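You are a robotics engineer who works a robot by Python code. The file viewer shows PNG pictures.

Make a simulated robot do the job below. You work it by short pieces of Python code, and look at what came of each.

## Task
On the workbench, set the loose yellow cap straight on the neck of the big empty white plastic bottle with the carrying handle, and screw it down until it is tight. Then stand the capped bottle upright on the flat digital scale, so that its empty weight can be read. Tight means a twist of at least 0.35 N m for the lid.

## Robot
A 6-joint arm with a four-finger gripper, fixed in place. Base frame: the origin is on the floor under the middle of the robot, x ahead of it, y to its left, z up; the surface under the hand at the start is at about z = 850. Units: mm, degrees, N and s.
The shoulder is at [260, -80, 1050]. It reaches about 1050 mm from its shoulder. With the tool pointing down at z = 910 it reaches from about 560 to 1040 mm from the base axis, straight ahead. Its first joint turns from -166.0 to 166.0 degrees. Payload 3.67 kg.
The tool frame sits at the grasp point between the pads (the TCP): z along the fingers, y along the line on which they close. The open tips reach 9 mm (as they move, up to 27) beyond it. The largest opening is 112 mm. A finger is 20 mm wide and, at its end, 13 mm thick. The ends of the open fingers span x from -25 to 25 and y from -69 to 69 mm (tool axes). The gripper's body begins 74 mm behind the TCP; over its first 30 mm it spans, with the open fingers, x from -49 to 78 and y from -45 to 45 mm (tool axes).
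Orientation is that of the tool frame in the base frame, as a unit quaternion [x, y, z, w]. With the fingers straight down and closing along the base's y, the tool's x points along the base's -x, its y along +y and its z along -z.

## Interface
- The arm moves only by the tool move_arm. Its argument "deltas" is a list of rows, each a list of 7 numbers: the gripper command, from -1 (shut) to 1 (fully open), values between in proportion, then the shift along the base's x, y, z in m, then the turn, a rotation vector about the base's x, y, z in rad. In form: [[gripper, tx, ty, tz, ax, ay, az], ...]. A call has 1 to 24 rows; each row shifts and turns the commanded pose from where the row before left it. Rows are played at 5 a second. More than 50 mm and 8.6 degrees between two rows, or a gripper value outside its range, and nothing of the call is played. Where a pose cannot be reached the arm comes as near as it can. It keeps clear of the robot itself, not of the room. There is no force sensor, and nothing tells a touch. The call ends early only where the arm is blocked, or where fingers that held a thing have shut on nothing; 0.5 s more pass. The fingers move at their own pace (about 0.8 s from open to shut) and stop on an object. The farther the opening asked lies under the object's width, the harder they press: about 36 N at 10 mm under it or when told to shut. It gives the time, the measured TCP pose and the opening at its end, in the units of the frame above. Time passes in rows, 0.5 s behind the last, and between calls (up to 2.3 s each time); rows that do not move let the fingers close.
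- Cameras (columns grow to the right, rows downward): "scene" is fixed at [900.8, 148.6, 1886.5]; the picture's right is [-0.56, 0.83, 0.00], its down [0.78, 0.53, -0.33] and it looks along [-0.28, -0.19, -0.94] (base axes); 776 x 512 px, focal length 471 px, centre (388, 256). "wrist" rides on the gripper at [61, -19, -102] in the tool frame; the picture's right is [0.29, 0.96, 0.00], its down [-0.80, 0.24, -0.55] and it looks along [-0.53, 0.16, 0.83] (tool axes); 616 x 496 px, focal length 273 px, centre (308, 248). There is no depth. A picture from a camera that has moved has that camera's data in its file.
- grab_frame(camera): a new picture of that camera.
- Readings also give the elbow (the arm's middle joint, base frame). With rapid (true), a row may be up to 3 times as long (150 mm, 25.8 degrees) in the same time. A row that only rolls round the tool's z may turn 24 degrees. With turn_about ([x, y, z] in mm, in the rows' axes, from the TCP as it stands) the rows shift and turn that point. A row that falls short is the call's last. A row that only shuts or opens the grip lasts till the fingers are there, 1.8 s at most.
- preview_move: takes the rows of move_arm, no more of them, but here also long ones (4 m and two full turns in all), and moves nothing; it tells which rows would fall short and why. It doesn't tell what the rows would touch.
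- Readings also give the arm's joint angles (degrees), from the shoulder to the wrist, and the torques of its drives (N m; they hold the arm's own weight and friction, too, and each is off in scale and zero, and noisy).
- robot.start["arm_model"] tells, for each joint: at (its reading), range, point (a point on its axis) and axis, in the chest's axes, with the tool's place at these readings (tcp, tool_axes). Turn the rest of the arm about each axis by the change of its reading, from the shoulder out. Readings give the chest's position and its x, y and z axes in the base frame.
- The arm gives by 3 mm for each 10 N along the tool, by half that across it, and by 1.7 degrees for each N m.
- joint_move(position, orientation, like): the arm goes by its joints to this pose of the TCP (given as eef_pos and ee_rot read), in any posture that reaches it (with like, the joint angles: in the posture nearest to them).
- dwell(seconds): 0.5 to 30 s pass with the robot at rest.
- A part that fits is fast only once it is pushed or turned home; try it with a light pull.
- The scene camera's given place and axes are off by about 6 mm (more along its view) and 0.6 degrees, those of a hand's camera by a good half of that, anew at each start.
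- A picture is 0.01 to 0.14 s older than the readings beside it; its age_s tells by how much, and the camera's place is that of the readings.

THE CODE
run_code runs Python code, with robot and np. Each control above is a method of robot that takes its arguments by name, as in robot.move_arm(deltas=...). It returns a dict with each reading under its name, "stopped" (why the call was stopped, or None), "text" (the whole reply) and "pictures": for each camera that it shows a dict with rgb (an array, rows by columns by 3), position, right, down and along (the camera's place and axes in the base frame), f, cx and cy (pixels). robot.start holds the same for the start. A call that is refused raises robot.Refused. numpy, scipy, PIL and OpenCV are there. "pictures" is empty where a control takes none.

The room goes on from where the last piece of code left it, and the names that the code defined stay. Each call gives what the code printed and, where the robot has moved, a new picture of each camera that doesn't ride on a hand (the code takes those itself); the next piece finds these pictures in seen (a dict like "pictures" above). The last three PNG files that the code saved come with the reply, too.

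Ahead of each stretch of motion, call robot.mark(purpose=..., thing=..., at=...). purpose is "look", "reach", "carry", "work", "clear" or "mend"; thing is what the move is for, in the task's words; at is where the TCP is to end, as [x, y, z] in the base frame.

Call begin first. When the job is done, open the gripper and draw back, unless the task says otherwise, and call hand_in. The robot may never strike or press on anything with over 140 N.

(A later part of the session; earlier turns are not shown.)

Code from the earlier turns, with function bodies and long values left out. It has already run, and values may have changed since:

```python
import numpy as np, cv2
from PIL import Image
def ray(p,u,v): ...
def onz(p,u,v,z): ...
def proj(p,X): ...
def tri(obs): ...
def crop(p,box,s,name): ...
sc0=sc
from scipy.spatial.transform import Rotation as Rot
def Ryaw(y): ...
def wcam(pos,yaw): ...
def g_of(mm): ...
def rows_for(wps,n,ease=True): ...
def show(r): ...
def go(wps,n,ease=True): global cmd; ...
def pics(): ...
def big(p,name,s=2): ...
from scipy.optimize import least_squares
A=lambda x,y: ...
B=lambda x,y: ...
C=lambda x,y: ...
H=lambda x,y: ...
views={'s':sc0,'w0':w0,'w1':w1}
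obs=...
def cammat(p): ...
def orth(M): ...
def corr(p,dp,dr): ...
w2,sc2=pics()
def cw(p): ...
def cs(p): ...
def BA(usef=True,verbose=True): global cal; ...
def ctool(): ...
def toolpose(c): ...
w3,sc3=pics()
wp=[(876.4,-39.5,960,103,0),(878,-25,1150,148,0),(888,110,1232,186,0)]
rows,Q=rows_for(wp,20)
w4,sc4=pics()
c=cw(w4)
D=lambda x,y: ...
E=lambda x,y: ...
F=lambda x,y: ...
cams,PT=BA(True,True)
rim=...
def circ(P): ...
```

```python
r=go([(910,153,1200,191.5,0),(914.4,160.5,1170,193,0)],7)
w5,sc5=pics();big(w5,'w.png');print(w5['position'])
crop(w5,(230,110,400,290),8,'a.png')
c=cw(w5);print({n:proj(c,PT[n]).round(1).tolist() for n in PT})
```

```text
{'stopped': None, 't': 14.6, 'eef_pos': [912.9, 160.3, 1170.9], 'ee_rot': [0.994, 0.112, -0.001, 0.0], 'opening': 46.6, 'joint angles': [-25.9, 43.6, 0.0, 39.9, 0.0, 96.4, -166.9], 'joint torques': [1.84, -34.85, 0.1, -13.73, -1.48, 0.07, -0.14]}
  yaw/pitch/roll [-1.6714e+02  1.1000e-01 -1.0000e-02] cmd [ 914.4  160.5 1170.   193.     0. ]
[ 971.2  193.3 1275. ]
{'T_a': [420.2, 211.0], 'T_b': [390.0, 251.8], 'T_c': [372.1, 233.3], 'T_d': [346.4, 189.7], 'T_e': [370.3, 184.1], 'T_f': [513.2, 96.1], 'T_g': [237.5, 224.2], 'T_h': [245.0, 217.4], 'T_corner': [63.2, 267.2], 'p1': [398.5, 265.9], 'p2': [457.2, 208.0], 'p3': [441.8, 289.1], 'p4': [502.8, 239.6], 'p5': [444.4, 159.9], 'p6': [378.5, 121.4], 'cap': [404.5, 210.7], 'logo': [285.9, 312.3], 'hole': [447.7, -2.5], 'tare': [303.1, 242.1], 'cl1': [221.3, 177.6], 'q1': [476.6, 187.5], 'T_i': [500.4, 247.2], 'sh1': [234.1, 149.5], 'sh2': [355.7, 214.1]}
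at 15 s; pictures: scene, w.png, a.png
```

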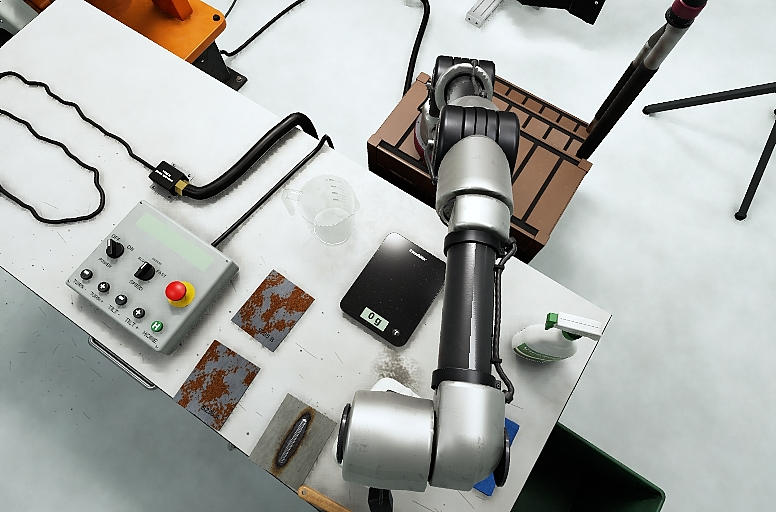

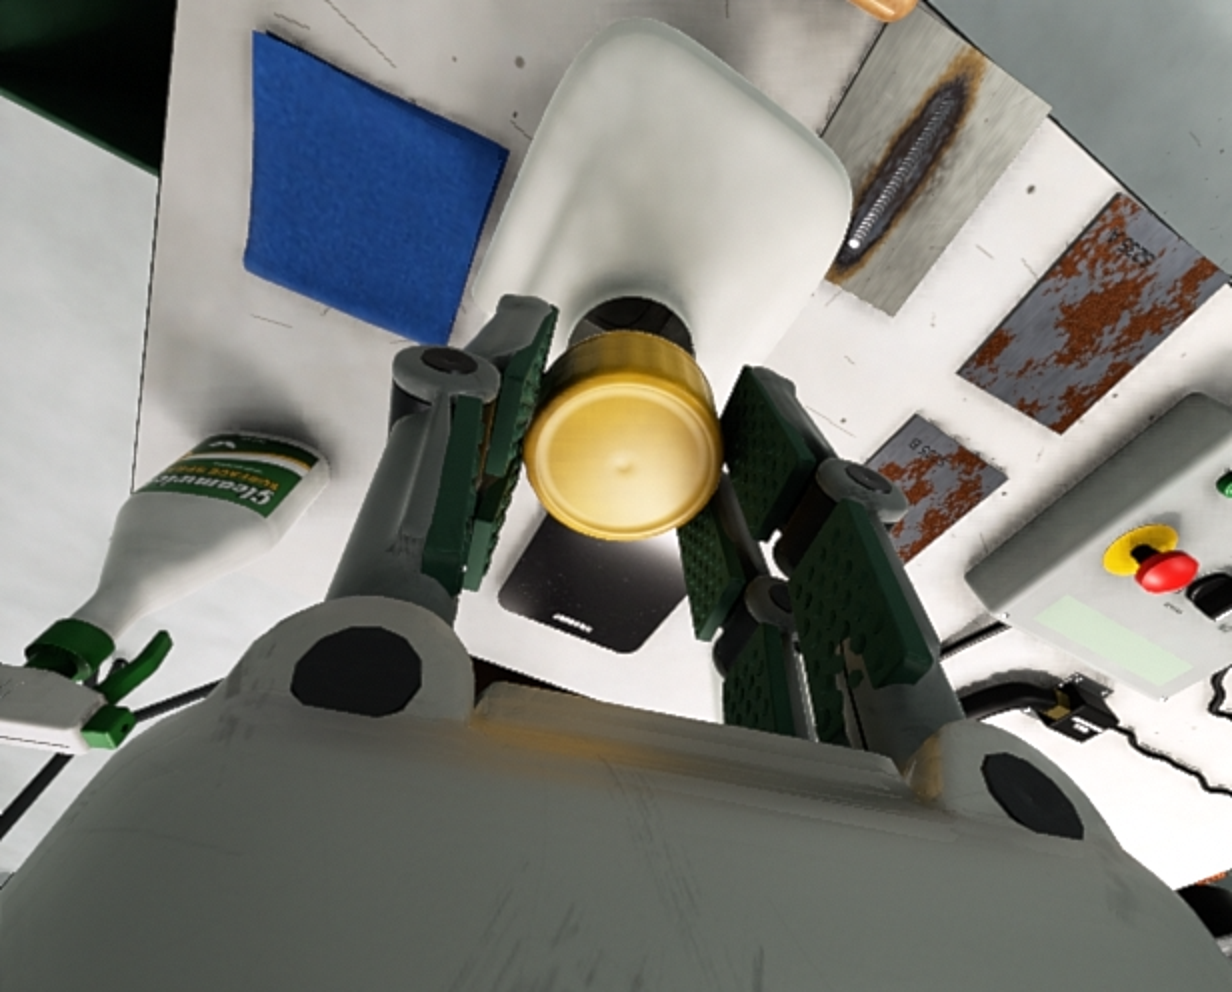

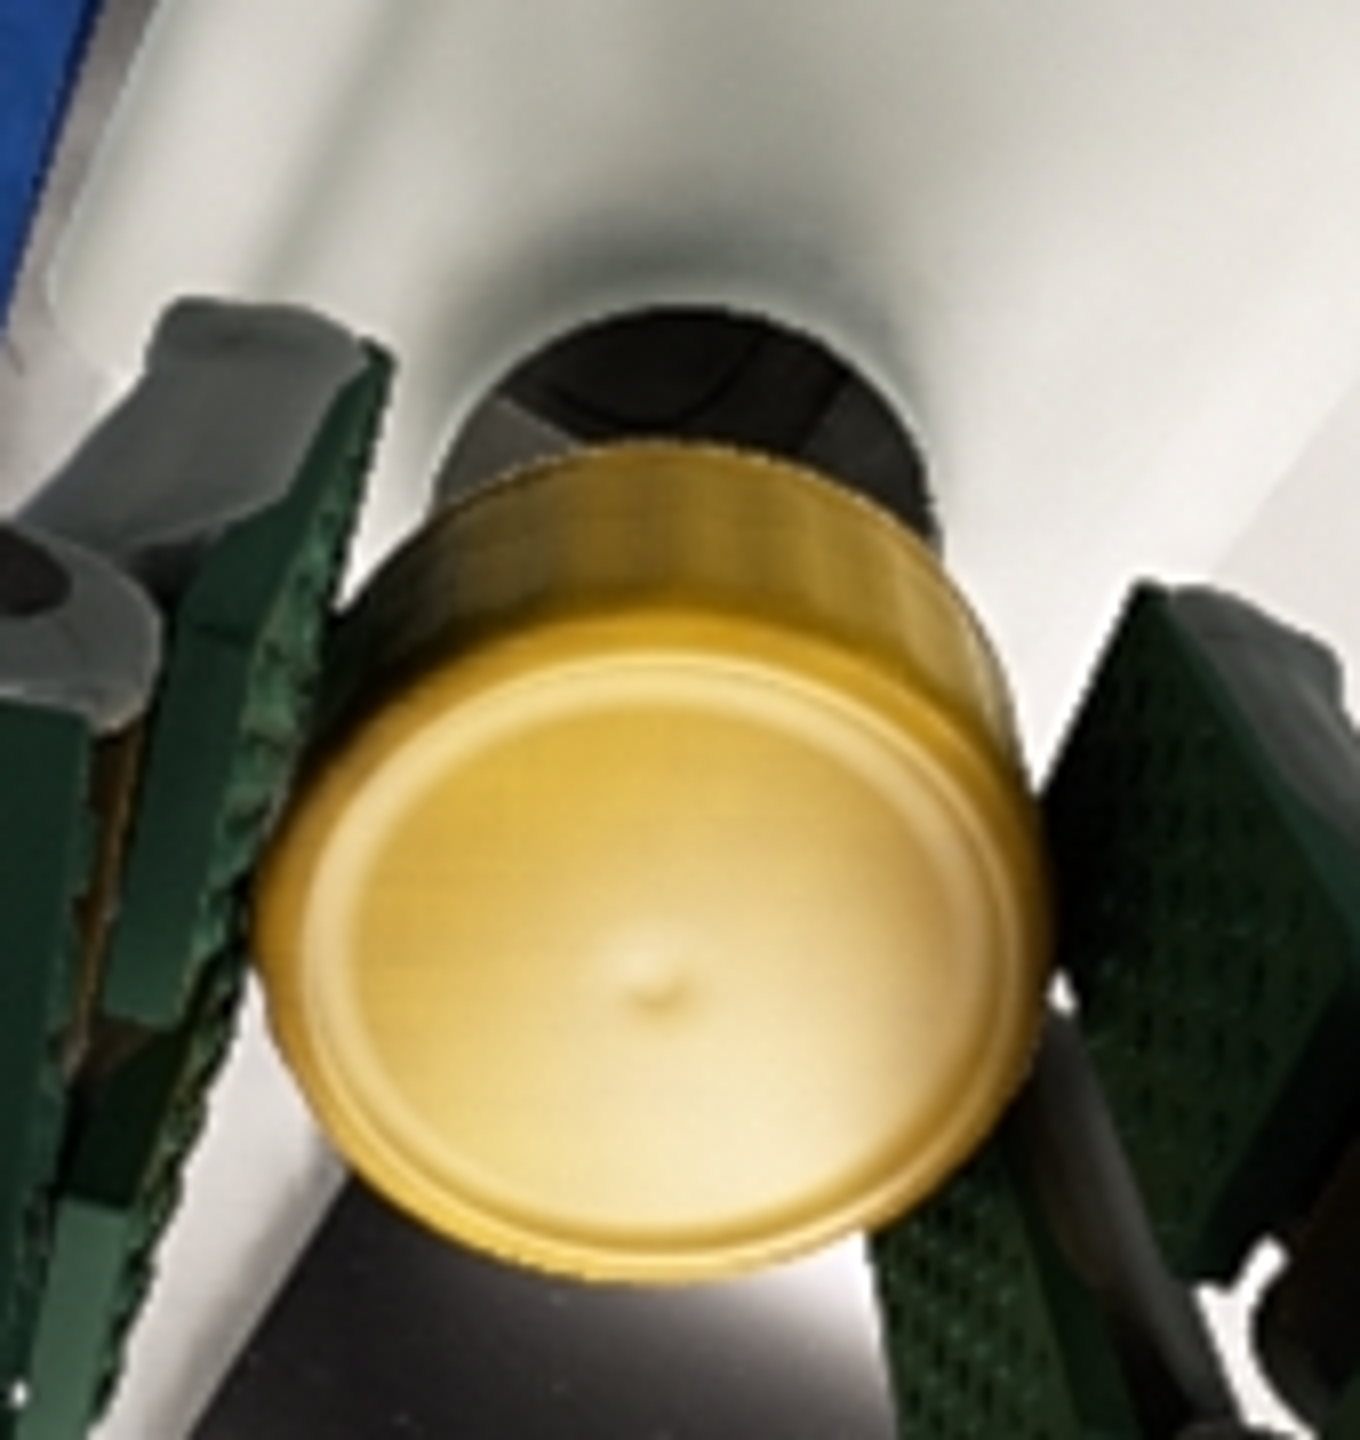

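```python
G=lambda x,y:(230+x/8,110+y/8)
def speck(p,uv,r=3):
    g=p['rgb'].astype(float).mean(2);u,v=int(uv[0]),int(uv[1]);w_=g[v-r:v+r+1,u-r:u+r+1]
    d=np.clip(np.median(w_)-w_,0,None);d=np.clip(d-0.25*d.max(),0,None);yy,xx=np.mgrid[v-r:v+r+1,u-r:u+r+1]
    return (float((d*xx).sum()/d.sum()+.5),float((d*yy).sum()/d.sum()+.5))
views['w5']=w5
for n,uv in {'T_a':speck(w5,H(842,420)),'T_f':speck(w5,H(1031,189),4),'T_i':speck(w5,H(1004,493)),'p2':H(917,414),'p4':H(1008,478),'p5':H(892,317),'logo':H(573,624),'q1':H(957,373),'cl1':H(447,354) }.items():
    if n!='cl1': obs[n]['w5']=uv
obs['T_j']={'s':speck(sc0,(270+858/6,320+973/6)),'w5':speck(w5,H(519,62),5)}
obs['T_k']={'s':speck(sc0,(270+879/6,320+889/6),2),'w5':speck(w5,H(515,115),2)}
obs['cl2']={'s':(520,426.7),'w4':H(239,238),'w5':H(244,266)}
cams,PT=BA(True,False)
rim['w5']=[G(*q) for q in [(432,505),(455,447),(500,388),(560,340),(630,311),(700,306),(770,320),(840,360),(895,420),(928,490),(942,555)]]
for z in (1095,1100,1103,1106,1110,1115):
    print(z,{v:circ([onz(cams[v],*q,z) for q in rim[v]]).tolist() for v in rim})
def rres(x): return np.concatenate([[np.linalg.norm(onz(cams[v],*q,x[2])[:2]-x[:2])-x[3] for q in rim[v]] for v in rim])
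neck=least_squares(rres,[916,160,1104,20.5]).x;print('neck',neck.round(2))
p,R=toolpose(cams['w5']);print('tool',p.round(1),R[:,2].round(4),'neck in tool',(R.T@(neck[:3]-p)).round(1))
ct=ctool()
top=[G(*q) for q in [(250,935),(275,1050),(350,1170),(500,1258),(660,1285),(860,1230),(1000,1095),(1055,930)]]
bot=[G(*q) for q in [(432,515),(520,468),(650,440),(760,455),(860,495),(942,570),(1000,680)]]
for z in (9,10,11,12): print('top',z,circ([onz(ct,*q,z) for q in top]),onz(ct,*G(655,975),z).round(1))
for z in (28,30,32): print('bot',z,circ([onz(ct,*q,z) for q in bot]))
```

```text
cost 27.0 scene [ 2.02  2.67 10.66 -0.49  0.49  0.13] wrist [-1.28 -0.27  0.32 -0.27 -0.04 -0.23] table 850.0 sd [0.27 0.79 1.27 0.1  0.1  0.11 1.66] {'112': np.float64(8.113110919858537), '70': np.float64(21.96686427038729), '84': np.float64(18.602342729274028)} -0.19333037909370354
1095 {'w4': [915.48, 160.92, 43.17, 0.24], 's': [916.07, 159.72, 41.56, 0.17], 'w5': [913.88, 158.46, 43.45, 0.17]}
1100 {'w4': [916.19, 160.39, 42.27, 0.23], 's': [915.96, 159.66, 41.29, 0.17], 'w5': [915.43, 159.49, 42.24, 0.17]}
1103 {'w4': [916.61, 160.07, 41.73, 0.23], 's': [915.9, 159.62, 41.13, 0.17], 'w5': [916.37, 160.1, 41.51, 0.17]}
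1106 {'w4': [917.03, 159.75, 41.19, 0.23], 's': [915.83, 159.58, 40.97, 0.17], 'w5': [917.3, 160.71, 40.79, 0.16]}
1110 {'w4': [917.6, 159.33, 40.47, 0.22], 's': [915.74, 159.53, 40.76, 0.17], 'w5': [918.54, 161.53, 39.82, 0.16]}
1115 {'w4': [918.31, 158.8, 39.57, 0.22], 's': [915.63, 159.46, 40.49, 0.17], 'w5': [920.09, 162.55, 38.61, 0.16]}
neck [ 916.23  159.95 1102.24   20.79]
tool [ 914.6  162.2 1173. ] [-0.0031  0.0021 -1.    ] neck in tool [ 1.2  2.7 70.8]
top 9 [-1.21  0.11 46.7   0.17] [-1.4  0.5  9. ]
top 10 [-1.77  0.3  47.12  0.17] [-1.9  0.6 10. ]
top 11 [-2.33  0.48 47.54  0.18] [-2.5  0.8 11. ]
top 12 [-2.88  0.66 47.96  0.18] [-3.1  1.  12. ]
bot 28 [1.170e+00 1.000e-02 4.603e+01 6.000e-02]
bot 30 [ 0.25  0.33 46.74  0.06]
bot 32 [-0.67  0.64 47.45  0.06]
at 15 s; pictures: none, as the robot has not moved
```

```python
ims=[Image.fromarray(p_['rgb']).crop((250,150,375,285)).resize((750,810),Image.BICUBIC) for p_ in (w2,w3,w4,w5)]
M=Image.new('RGB',(1500,1620))
for i,im in enumerate(ims): M.paste(im,(750*(i%2),810*(i//2)))
M.save('a.png')
def onx(p,u,v,x):
    o,d=ray(p,u,v);return o+d*(x-o[0])/d[0]
print(onx(ct,*G(1135,583),24.5),onx(ct,*G(398,358),24.5))
```

```text
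[24.5        22.53008015 23.94496909] [ 24.5        -22.64863246  23.8629378 ]
at 15 s; pictures: a.png
```

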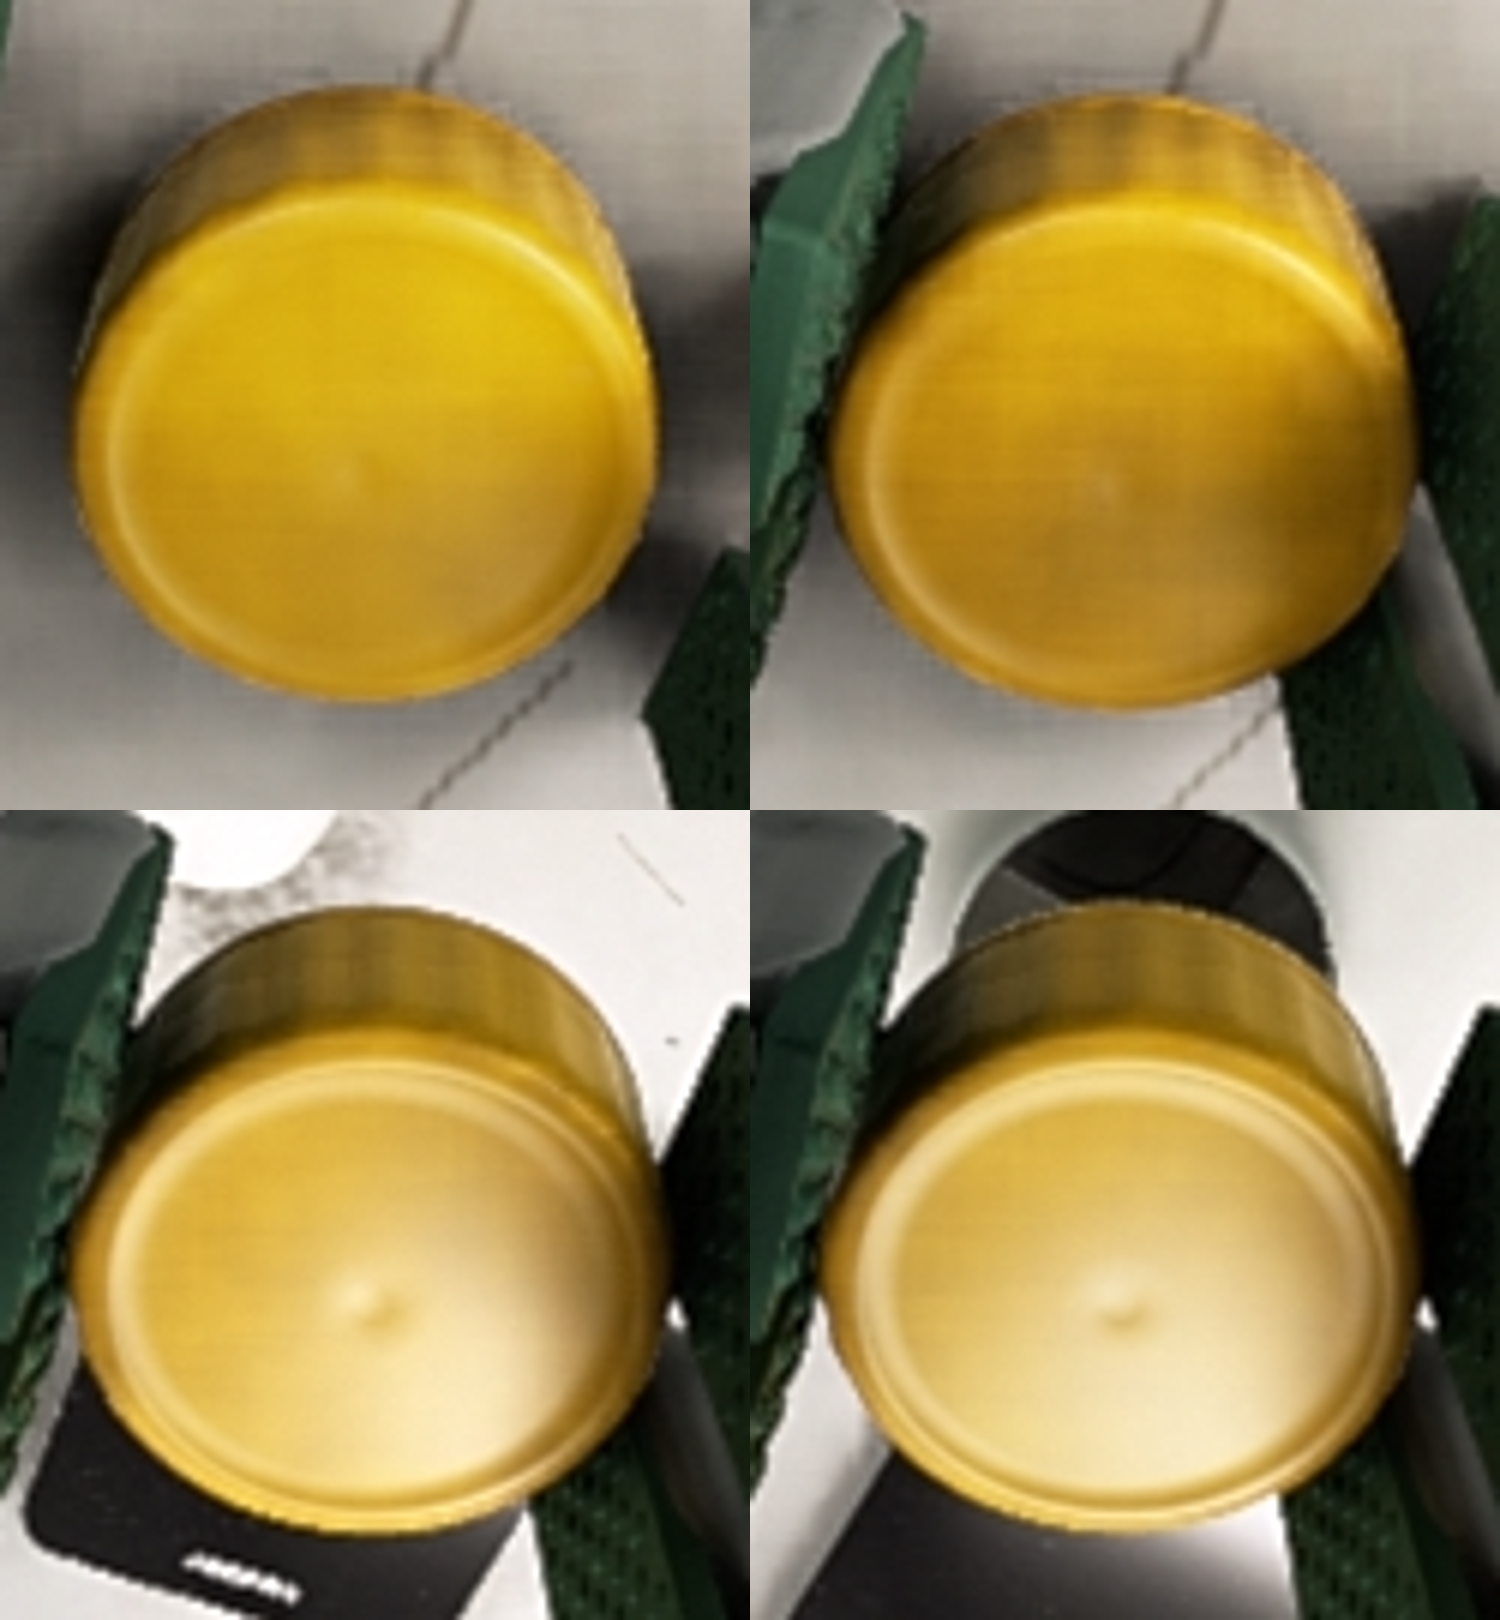

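```python
from scipy.ndimage import map_coordinates,gaussian_filter
from scipy.spatial import ConvexHull
def avg(n=8,camera='wrist'):
    fr=[robot.grab_frame(camera=camera)['pictures'][camera] for _ in range(n)]
    q=dict(fr[-1]);q['rgb']=np.mean([f['rgb'] for f in fr],0).round().astype(np.uint8);return q
w5a=avg()
def outline(p,c0,r0,r1):
    im=p['rgb'].astype(float);Y=(im[...,0]-im[...,2]);out=[]
    for a in np.arange(0,360,4):
        rr=np.arange(r0,r1,.1);u=c0[0]+rr*np.cos(np.radians(a));v=c0[1]+rr*np.sin(np.radians(a))
        y=map_coordinates(gaussian_filter(Y,.6),[v-.5,u-.5],order=3);g=-np.gradient(y)
        idx=np.where(y>25)[0]
        if len(idx)==0: continue
        e=idx[np.r_[np.diff(idx)>1,True]][0];lo=max(e-25,0);k=lo+np.argmax(g[lo:e+10])
        out.append((u[k],v[k],g[k]*10,a))
    return np.array(out)
O={n:outline(p_,(311,218),35,65) for n,p_ in (('w2',w2),('w3',w3),('w4',w4),('w5',w5a))}
ims=[]
for n,p_ in (('w2',w2),('w3',w3),('w4',w4),('w5',w5a)):
    a=np.array(Image.fromarray(p_['rgb']).crop((250,150,375,285)).resize((750,810),Image.BICUBIC))
    a=(255*(a/255.)**.6).astype(np.uint8)
    for u,v,g,_ in O[n]: cv2.circle(a,(int((u-250)*6),int((v-150)*6)),2,(255,0,0) if g>18 else (0,0,255),-1)
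    ims.append(Image.fromarray(a))
M=Image.new('RGB',(1500,1620))
for i,im in enumerate(ims): M.paste(im,(750*(i%2),810*(i//2)))
M.save('a.png')
th=np.radians(np.arange(0,360,3))
def capmesh(sh):
    rb,rt,h,fl=sh;prof=[(rb,0)]+[(rt-fl+fl*np.cos(a),h-fl+fl*np.sin(a)) for a in np.radians([0,15,30,45,60,90])]
    return np.vstack([np.c_[r*np.cos(th),r*np.sin(th),np.full(len(th),-z)] for r,z in prof])
def sres(sh,pose,o):
    P=Rot.from_rotvec(np.radians([pose[3],pose[4],0])).apply(capmesh(sh))+pose[:3]
    eq=ConvexHull(proj(ct,P)).equations;o=o[o[:,2]>18]
    return (o[:,:2]@eq[:,:2].T+eq[:,2]).max(1)
f=least_squares(lambda x:sres([x[0],x[0],x[1],1.5],np.array([x[2],x[3],30.3,0,0]),O['w2']),[23.5,21,0,0],loss='soft_l1',f_scale=.3);print(f.x.round(2),np.std(f.fun))
sh=[f.x[0],f.x[0],f.x[1],1.5]
for n in O:
    g=least_squares(lambda x:sres(sh,x,O[n]),[0,0,30,0,0],loss='soft_l1',f_scale=.3);print(n,g.x.round(2),np.std(g.fun).round(2),(np.sqrt(np.diag(np.linalg.inv(g.jac.T@g.jac)))*.3).round(2))
```

```text
[22.47 23.6   1.17 -0.7 ] 0.45331327198821236
w2 [ 1.44 -0.45 30.36 -0.58  2.26] 0.38 [0.12 0.11 0.12 0.46 0.8 ]
w3 [ 1.14  0.67 29.89 -1.52  2.2 ] 1.85 [0.14 0.15 0.14 0.64 0.93]
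w4 [ 1.72  0.42 27.04 -2.05  2.74] 2.55 [0.17 0.16 0.18 0.66 1.14]
w5 [ 1.8   0.66 27.27 -3.03  2.46] 2.83 [0.17 0.17 0.16 0.66 0.97]
at 15 s; pictures: a.png
```

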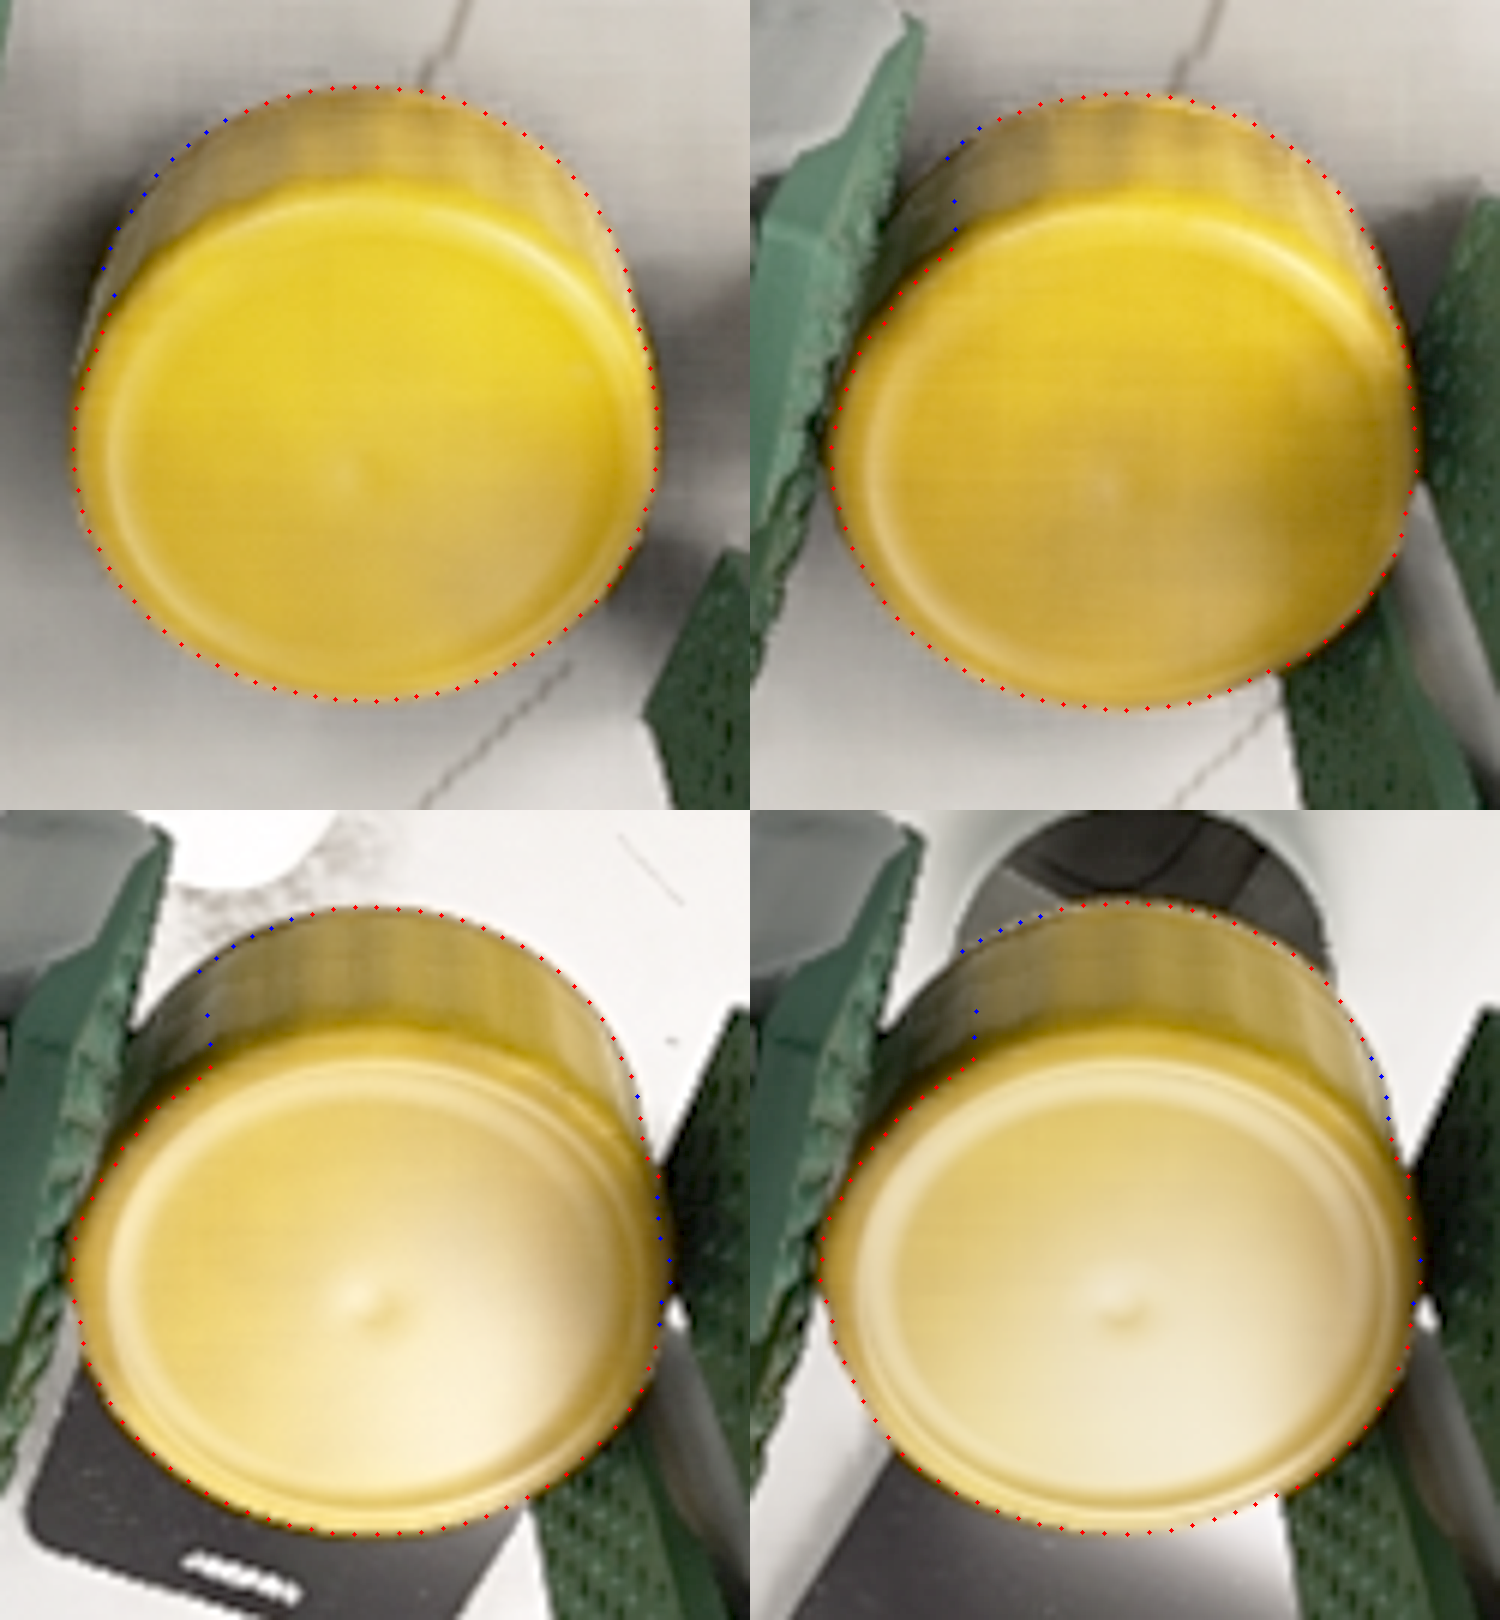

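```python
O2={n:(o[(o[:,3]<180)|(o[:,3]>252)]) for n,o in O.items()}
K=lambda x,y:(250+x/6,150+y/6,99,0)
O2['w2']=np.vstack([O2['w2'],[K(82,345),K(102,265),K(145,190),K(205,131)]])
O2['w4']=np.vstack([O2['w4'],[K(133,1030-810),K(165,997-810),K(215,958-810),K(270,928-810)]])
O2['w5']=np.vstack([O2['w5'],[K(883-750,1030-810),K(915-750,992-810),K(963-750,951-810),K(1020-750,922-810)]])
for fl in (1,2,3):
  f=least_squares(lambda x:sres([x[0],x[4],x[1],fl],np.array([x[2],x[3],30.3,0,0]),O2['w2']),[23.5,21,0,0,23],loss='soft_l1',f_scale=.3);print(fl,f.x.round(2),np.std(f.fun))
  sh=[f.x[0],f.x[4],f.x[1],fl]
  for n in O:
    g=least_squares(lambda x:sres(sh,x,O2[n]),[0,0,30,0,0],loss='soft_l1',f_scale=.3);print(n,g.x.round(2),np.std(g.fun).round(2),(np.sqrt(np.diag(np.linalg.inv(g.jac.T@g.jac)))*.3).round(2))
M=Image.new('RGB',(1440,1800))
for i,p_ in enumerate((w3,w5a)):
    a=np.array(Image.fromarray(p_['rgb']).crop((200,140,440,290)).resize((1440,900),Image.BICUBIC));M.paste(Image.fromarray((255*(a/255.)**.6).astype(np.uint8)),(0,900*i))
M.save('a.png')
```

```text
1 [23.89 20.83 -0.31 -0.37 22.86] 0.18735082833094982
w2 [-0.41 -0.39 30.27 -0.06 -1.13] 0.17 [0.09 0.08 0.1  0.46 0.75]
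w3 [-0.46  0.3  29.48  0.61 -0.16] 0.26 [0.11 0.11 0.12 0.55 0.79]
w4 [ 0.1   0.06 26.53 -0.04 -0.27] 0.29 [0.11 0.09 0.11 0.47 0.79]
w5 [ 0.35  0.13 26.46 -1.07 -0.84] 0.47 [0.14 0.1  0.12 0.56 1.07]
2 [23.88 21.46 -0.3  -0.38 22.92] 0.1764609049513869
w2 [-0.36 -0.41 30.28  0.1  -0.72] 0.16 [0.09 0.08 0.1  0.46 0.74]
w3 [-0.41  0.27 29.47  0.81  0.21] 0.26 [0.12 0.11 0.12 0.58 0.82]
w4 [ 0.16  0.04 26.52  0.13  0.2 ] 0.3 [0.11 0.09 0.11 0.49 0.8 ]
w5 [ 0.39  0.11 26.46 -0.95 -0.54] 0.48 [0.15 0.1  0.13 0.58 1.11]
3 [23.88 22.08 -0.3  -0.38 22.99] 0.16779534348593153
w2 [-0.32 -0.43 30.28  0.23 -0.35] 0.16 [0.09 0.08 0.1  0.48 0.76]
w3 [-0.37  0.24 29.47  0.97  0.49] 0.27 [0.12 0.11 0.12 0.61 0.86]
w4 [2.100e-01 2.000e-02 2.652e+01 2.700e-01 5.600e-01] 0.3 [0.12 0.1  0.11 0.51 0.81]
w5 [ 0.42  0.1  26.46 -0.86 -0.27] 0.48 [0.15 0.11 0.13 0.62 1.16]
at 15 s; pictures: a.png
```

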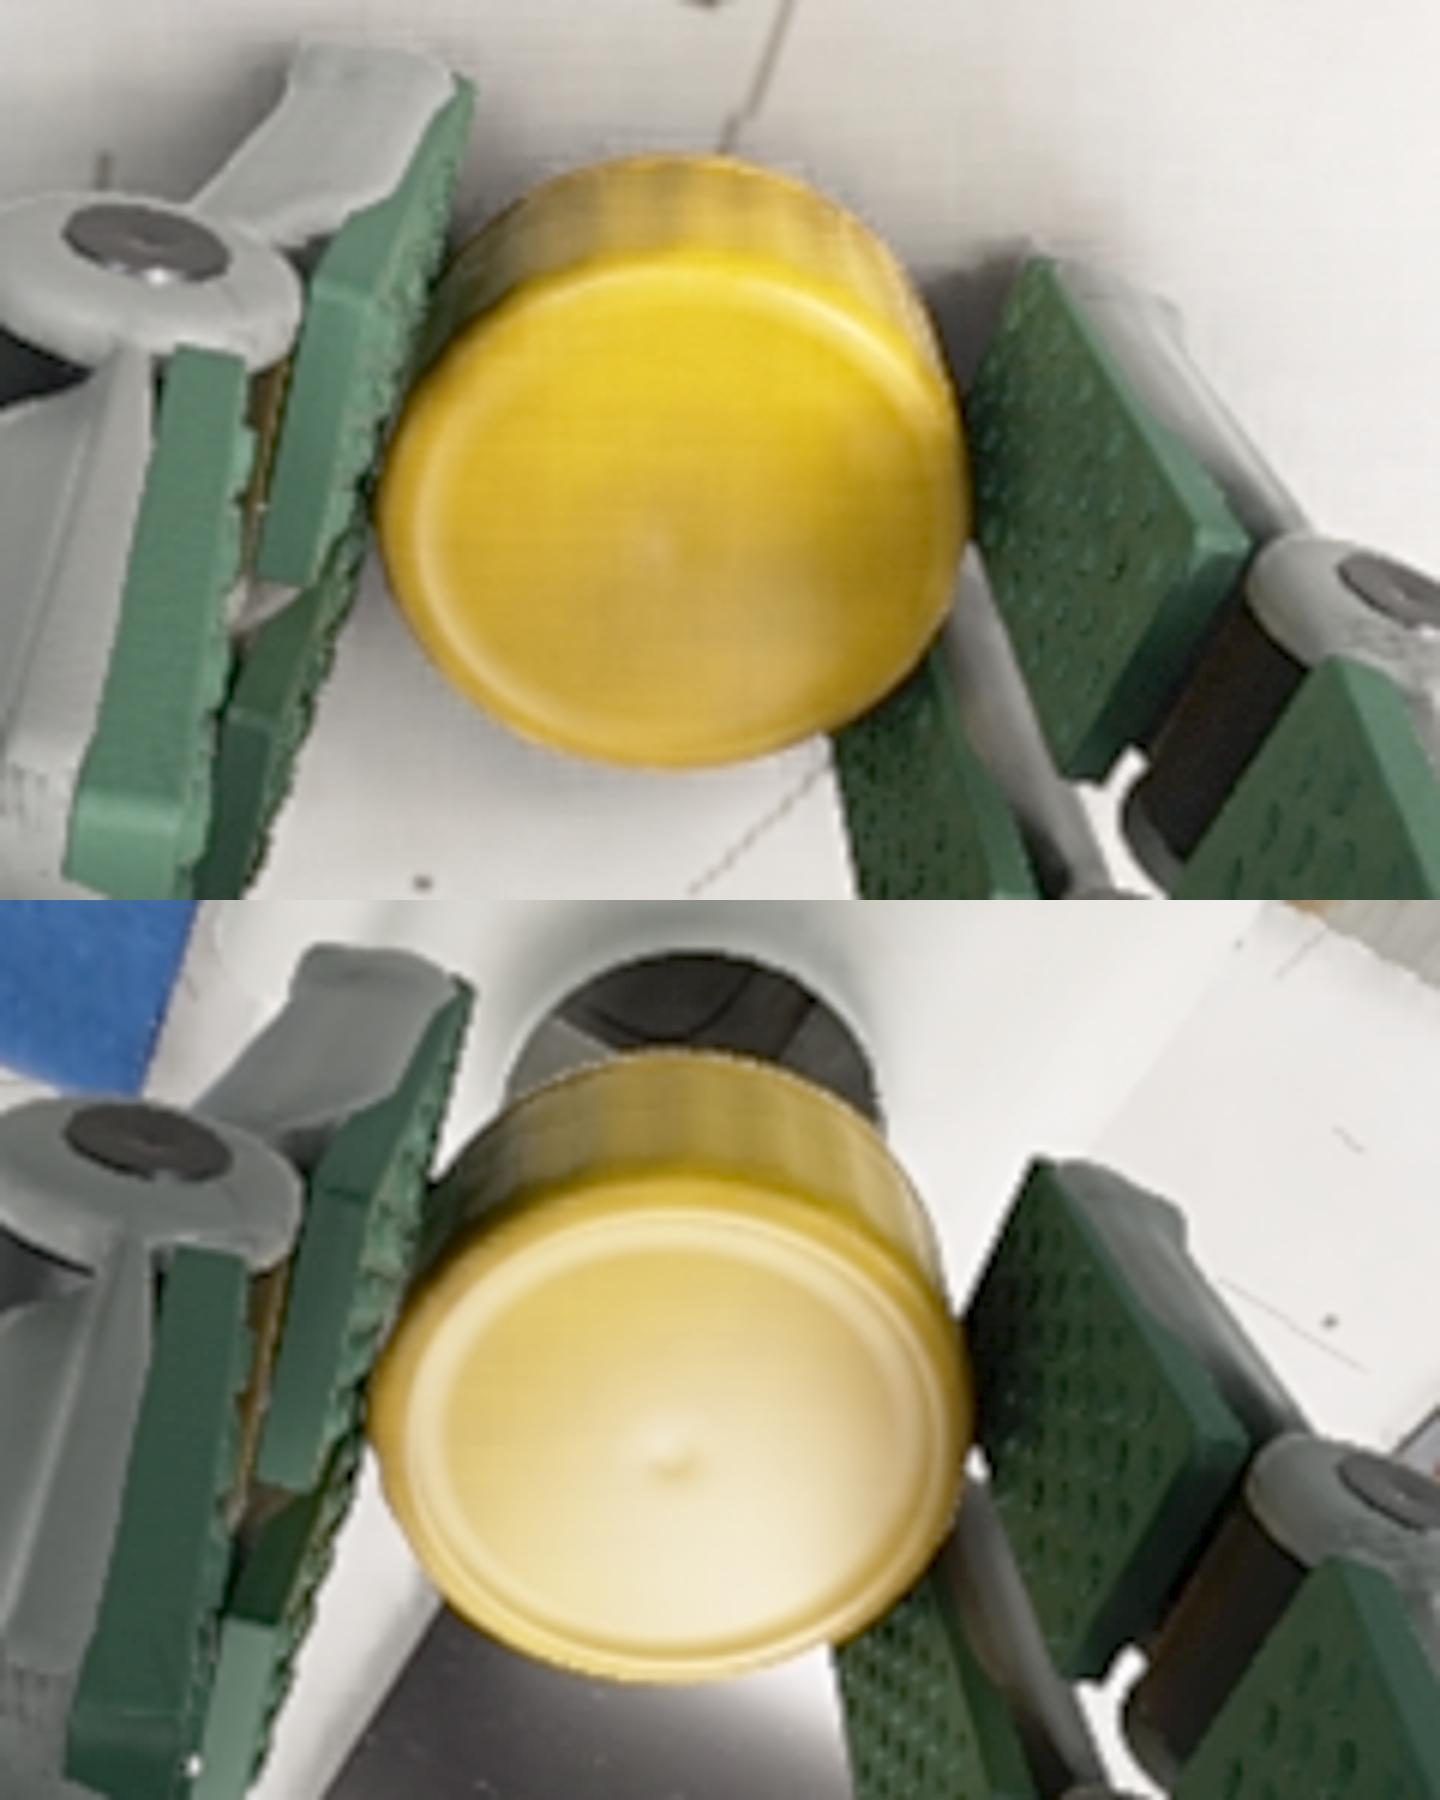

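```python
robot.mark(purpose='carry',thing='yellow cap',at=[916,159,1113])
r=go([(916.1,158.4,1140,193,0),(916.1,158.4,1116,193,0)],8)
w6,sc6=pics();big(w6,'w.png');print(w6['position'])
crop(w6,(200,120,440,320),6,'a.png')
```

```text
{'stopped': None, 't': 16.4, 'eef_pos': [915.6, 158.9, 1128.5], 'ee_rot': [0.993, 0.114, 0.01, -0.003], 'opening': 46.6, 'joint angles': [-25.7, 41.6, 0.0, 50.4, -0.1, 86.9, -167.2], 'joint torques': [4.54, -14.11, -0.27, -3.62, -0.5, -0.1, -0.05]}
  yaw/pitch/roll [-166.9    -1.1     0.47] cmd [ 916.1  158.4 1116.   193.     0. ]
[ 971.1  190.5 1234. ]
at 16 s; pictures: scene, w.png, a.png
```

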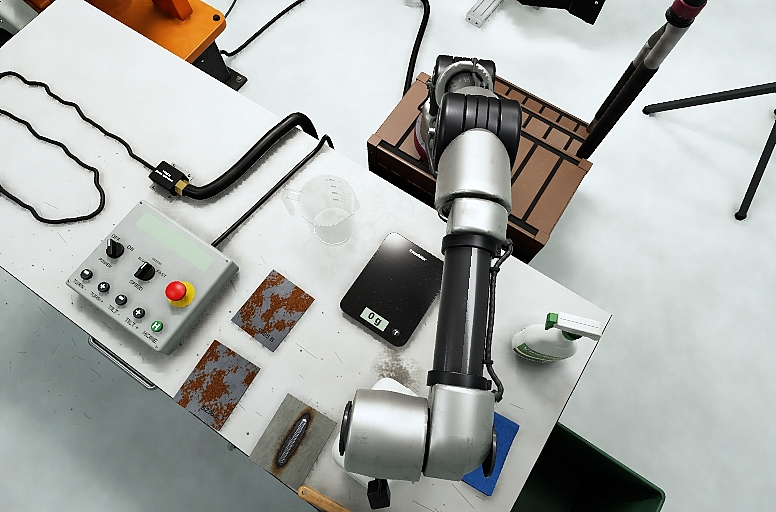

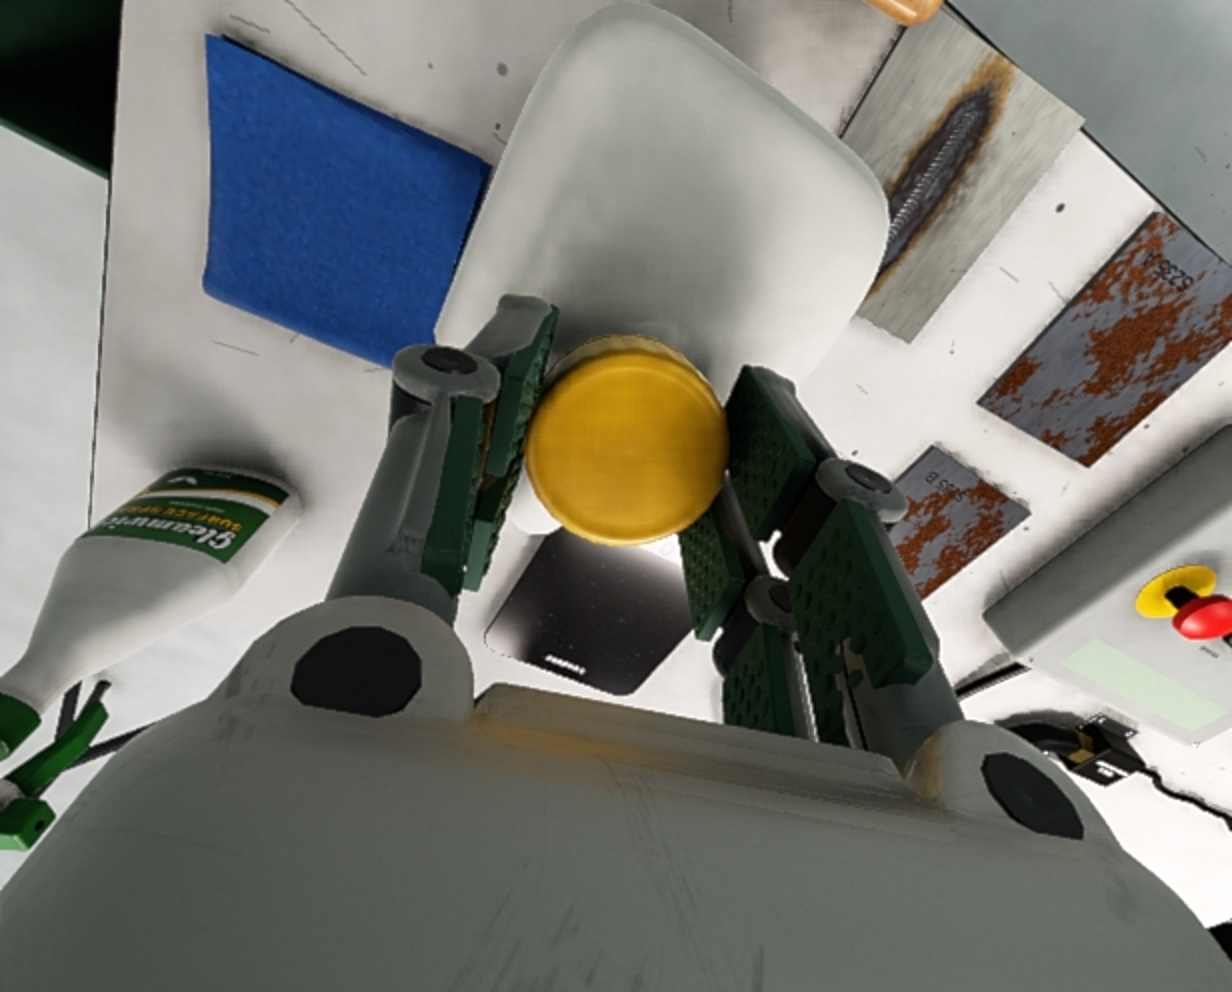

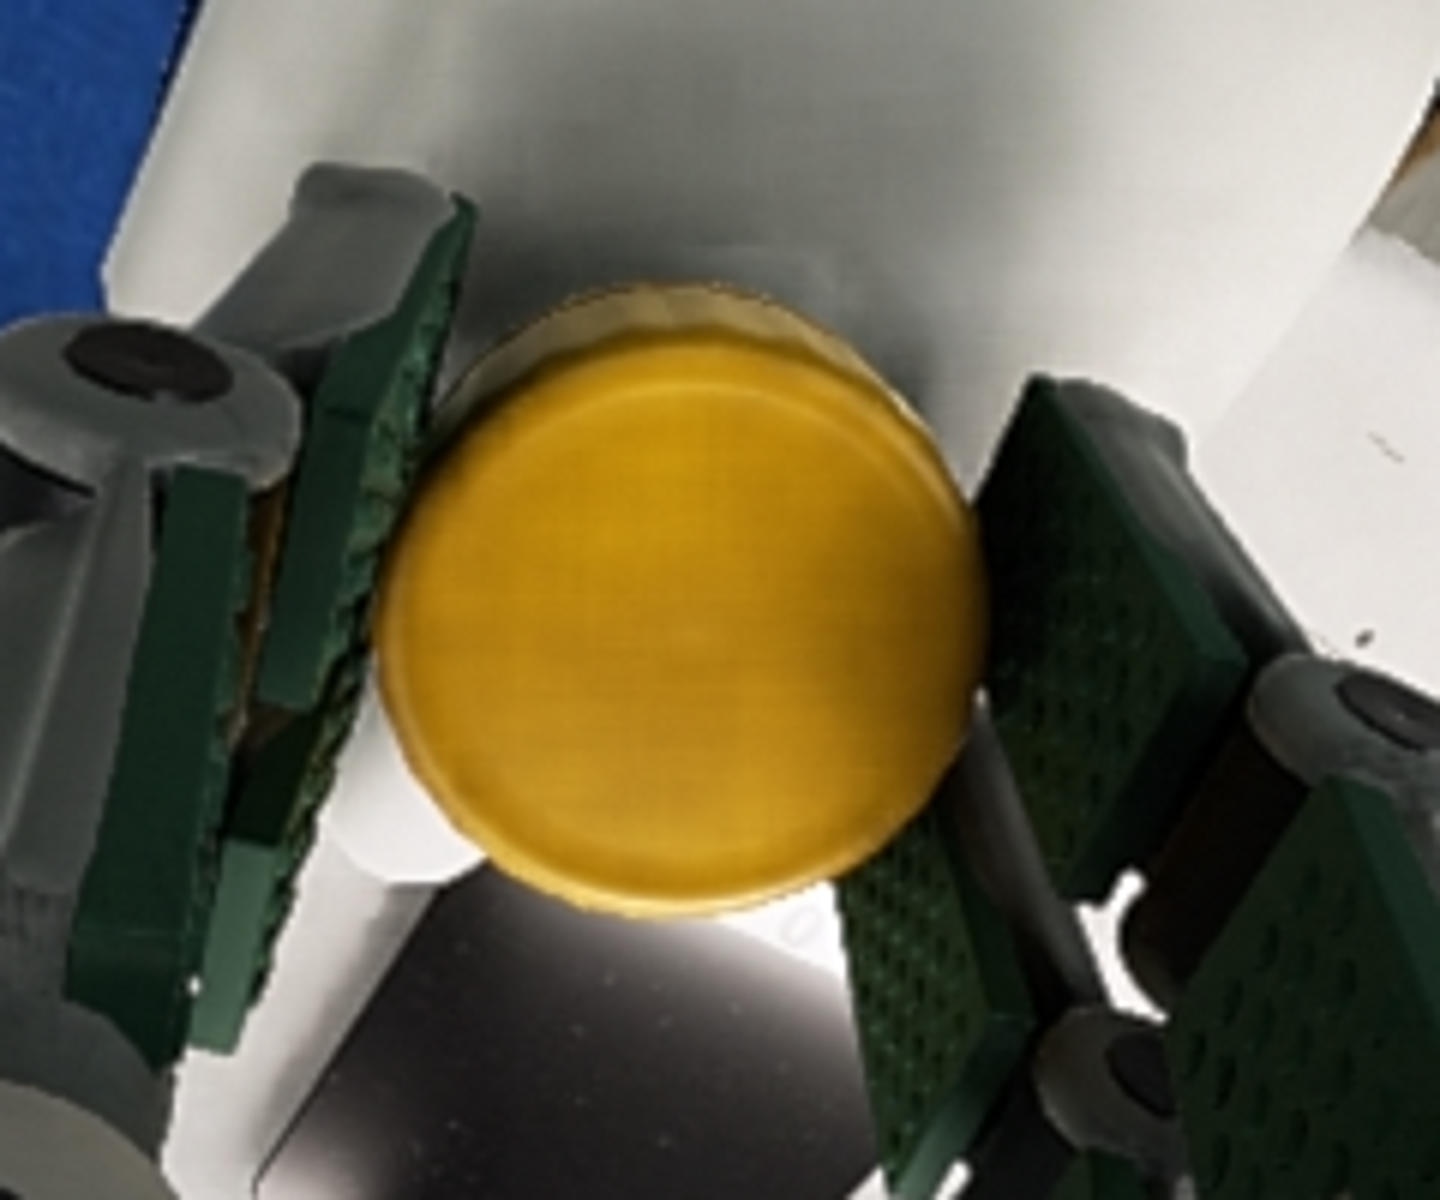

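```python
w6a=avg();views['w6']=w6
for n,uv in {'T_a':speck(w6a,H(855,452)),'T_f':speck(w6a,H(1060,208),4),'T_i':speck(w6a,H(1027,528)),'p2':H(934,445),'p4':H(1031,512),'p5':H(909,343),'logo':H(565.5,665.5),'q1':H(977,402),'T_j':speck(w6a,H(502,69),5),'T_k':speck(w6a,H(498,126),2),'cl2':H(202,286)}.items(): obs[n]['w6']=uv
cams,PT=BA(True,False);ct=ctool()
for v in ('w4','w5','w6'):
    p,R=toolpose(cams[v]);print(v,p.round(1),R[:,2].round(4))
neck=least_squares(rres,[916,160,1104,20.5]).x;print('neck',neck.round(2))
o=outline(w6a,(313,220),35,65);O2['w6']=o[(o[:,3]<180)|(o[:,3]>262)]
L=lambda x,y:(200+x/6,120+y/6,99,0)
O2['w6']=np.vstack([O2['w6'],[L(450,390),L(500,341),L(570,302),L(660,282),L(760,296),L(840,338),L(905,398)]])
sh=[23.88,22.92,21.46,2]
g=least_squares(lambda x:sres(sh,x,O2['w6']),[0,0,26,0,-12],loss='soft_l1',f_scale=.3);print(g.x.round(2),np.std(g.fun).round(2))
Rc=Rot.from_rotvec(np.radians([g.x[3],g.x[4],0]))
print('cap bottom centre',(p+R@g.x[:3]).round(1),'axis',R@Rc.apply([0,0,-1]))
for a in (0,90,180,270): print(a,(p+R@(g.x[:3]+Rc.apply([23.88*np.cos(np.radians(a)),23.88*np.sin(np.radians(a)),0]))).round(1))
print('sh1',proj(cams['w6'],PT['sh1']),L(101,275),'w5',proj(cams['w5'],PT['sh1']),G(45,285))
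a=np.array(Image.fromarray(w6a['rgb']).crop((240,140,380,290)).resize((1260,1350),Image.BICUBIC));a=(255*(a/255.)**.7).astype(np.uint8)
Image.fromarray(a).save('b.png')
for rr,z in ((23.88,0),(22.92,19.5),(0,21)):
    P=Rc.apply(np.c_[rr*np.cos(th),rr*np.sin(th),np.full(len(th),-z)])+g.x[:3]
    for u,v in proj(ct,P): cv2.circle(a,(int((u-240)*9),int((v-140)*9)),2,(255,0,0),-1)
for u,v in proj(cams['w6'],neck[:3]+22*np.c_[np.cos(th),np.sin(th),0*th]): cv2.circle(a,(int((u-240)*9),int((v-140)*9)),2,(0,0,255),-1)
Image.fromarray(a).save('a.png')
M=Image.new('RGB',(1440,840))
for i,p_ in enumerate((sc0,sc6)): M.paste(Image.fromarray(p_['rgb']).crop((320,365,440,505)).resize((720,840),Image.BICUBIC),(720*i,0))
M.save('c.png')
```

```text
cost 32.9 scene [ 1.9   3.01 10.4  -0.48  0.5   0.14] wrist [-1.26 -0.26  0.31 -0.27 -0.05 -0.21] table 849.9 sd [0.26 0.79 1.27 0.09 0.09 0.11 1.64] {'112': np.float64(8.077925941731289), '70': np.float64(21.921157519324957), '84': np.float64(18.56692891421529)} -0.20526192562601636
w4 [ 890.7  109.5 1233.2] [-0.005  0.002 -1.   ]
w5 [ 914.8  162.1 1173. ] [-0.0029  0.0024 -1.    ]
w6 [ 916.9  159.4 1130.7] [ 0.0165  0.0097 -0.9998]
neck [ 916.52  159.99 1102.55   20.77]
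[ -0.48   0.19  24.11  -0.64 -11.16] 0.35
cap bottom centre [ 916.9  159.4 1106.6] axis [0.16998326 0.04445291 0.98444382]
0 [ 939.8  164.6 1102.4]
90 [ 922.2  136.1 1106.7]
180 [ 893.9  154.1 1110.8]
270 [ 911.5  182.6 1106.5]
sh1 [216.8470807  167.18946926] (216.83333333333334, 165.83333333333334, 99, 0) w5 [236.08587564 147.82100517] (235.625, 145.625)
at 16 s; pictures: b.png, a.png, c.png
```

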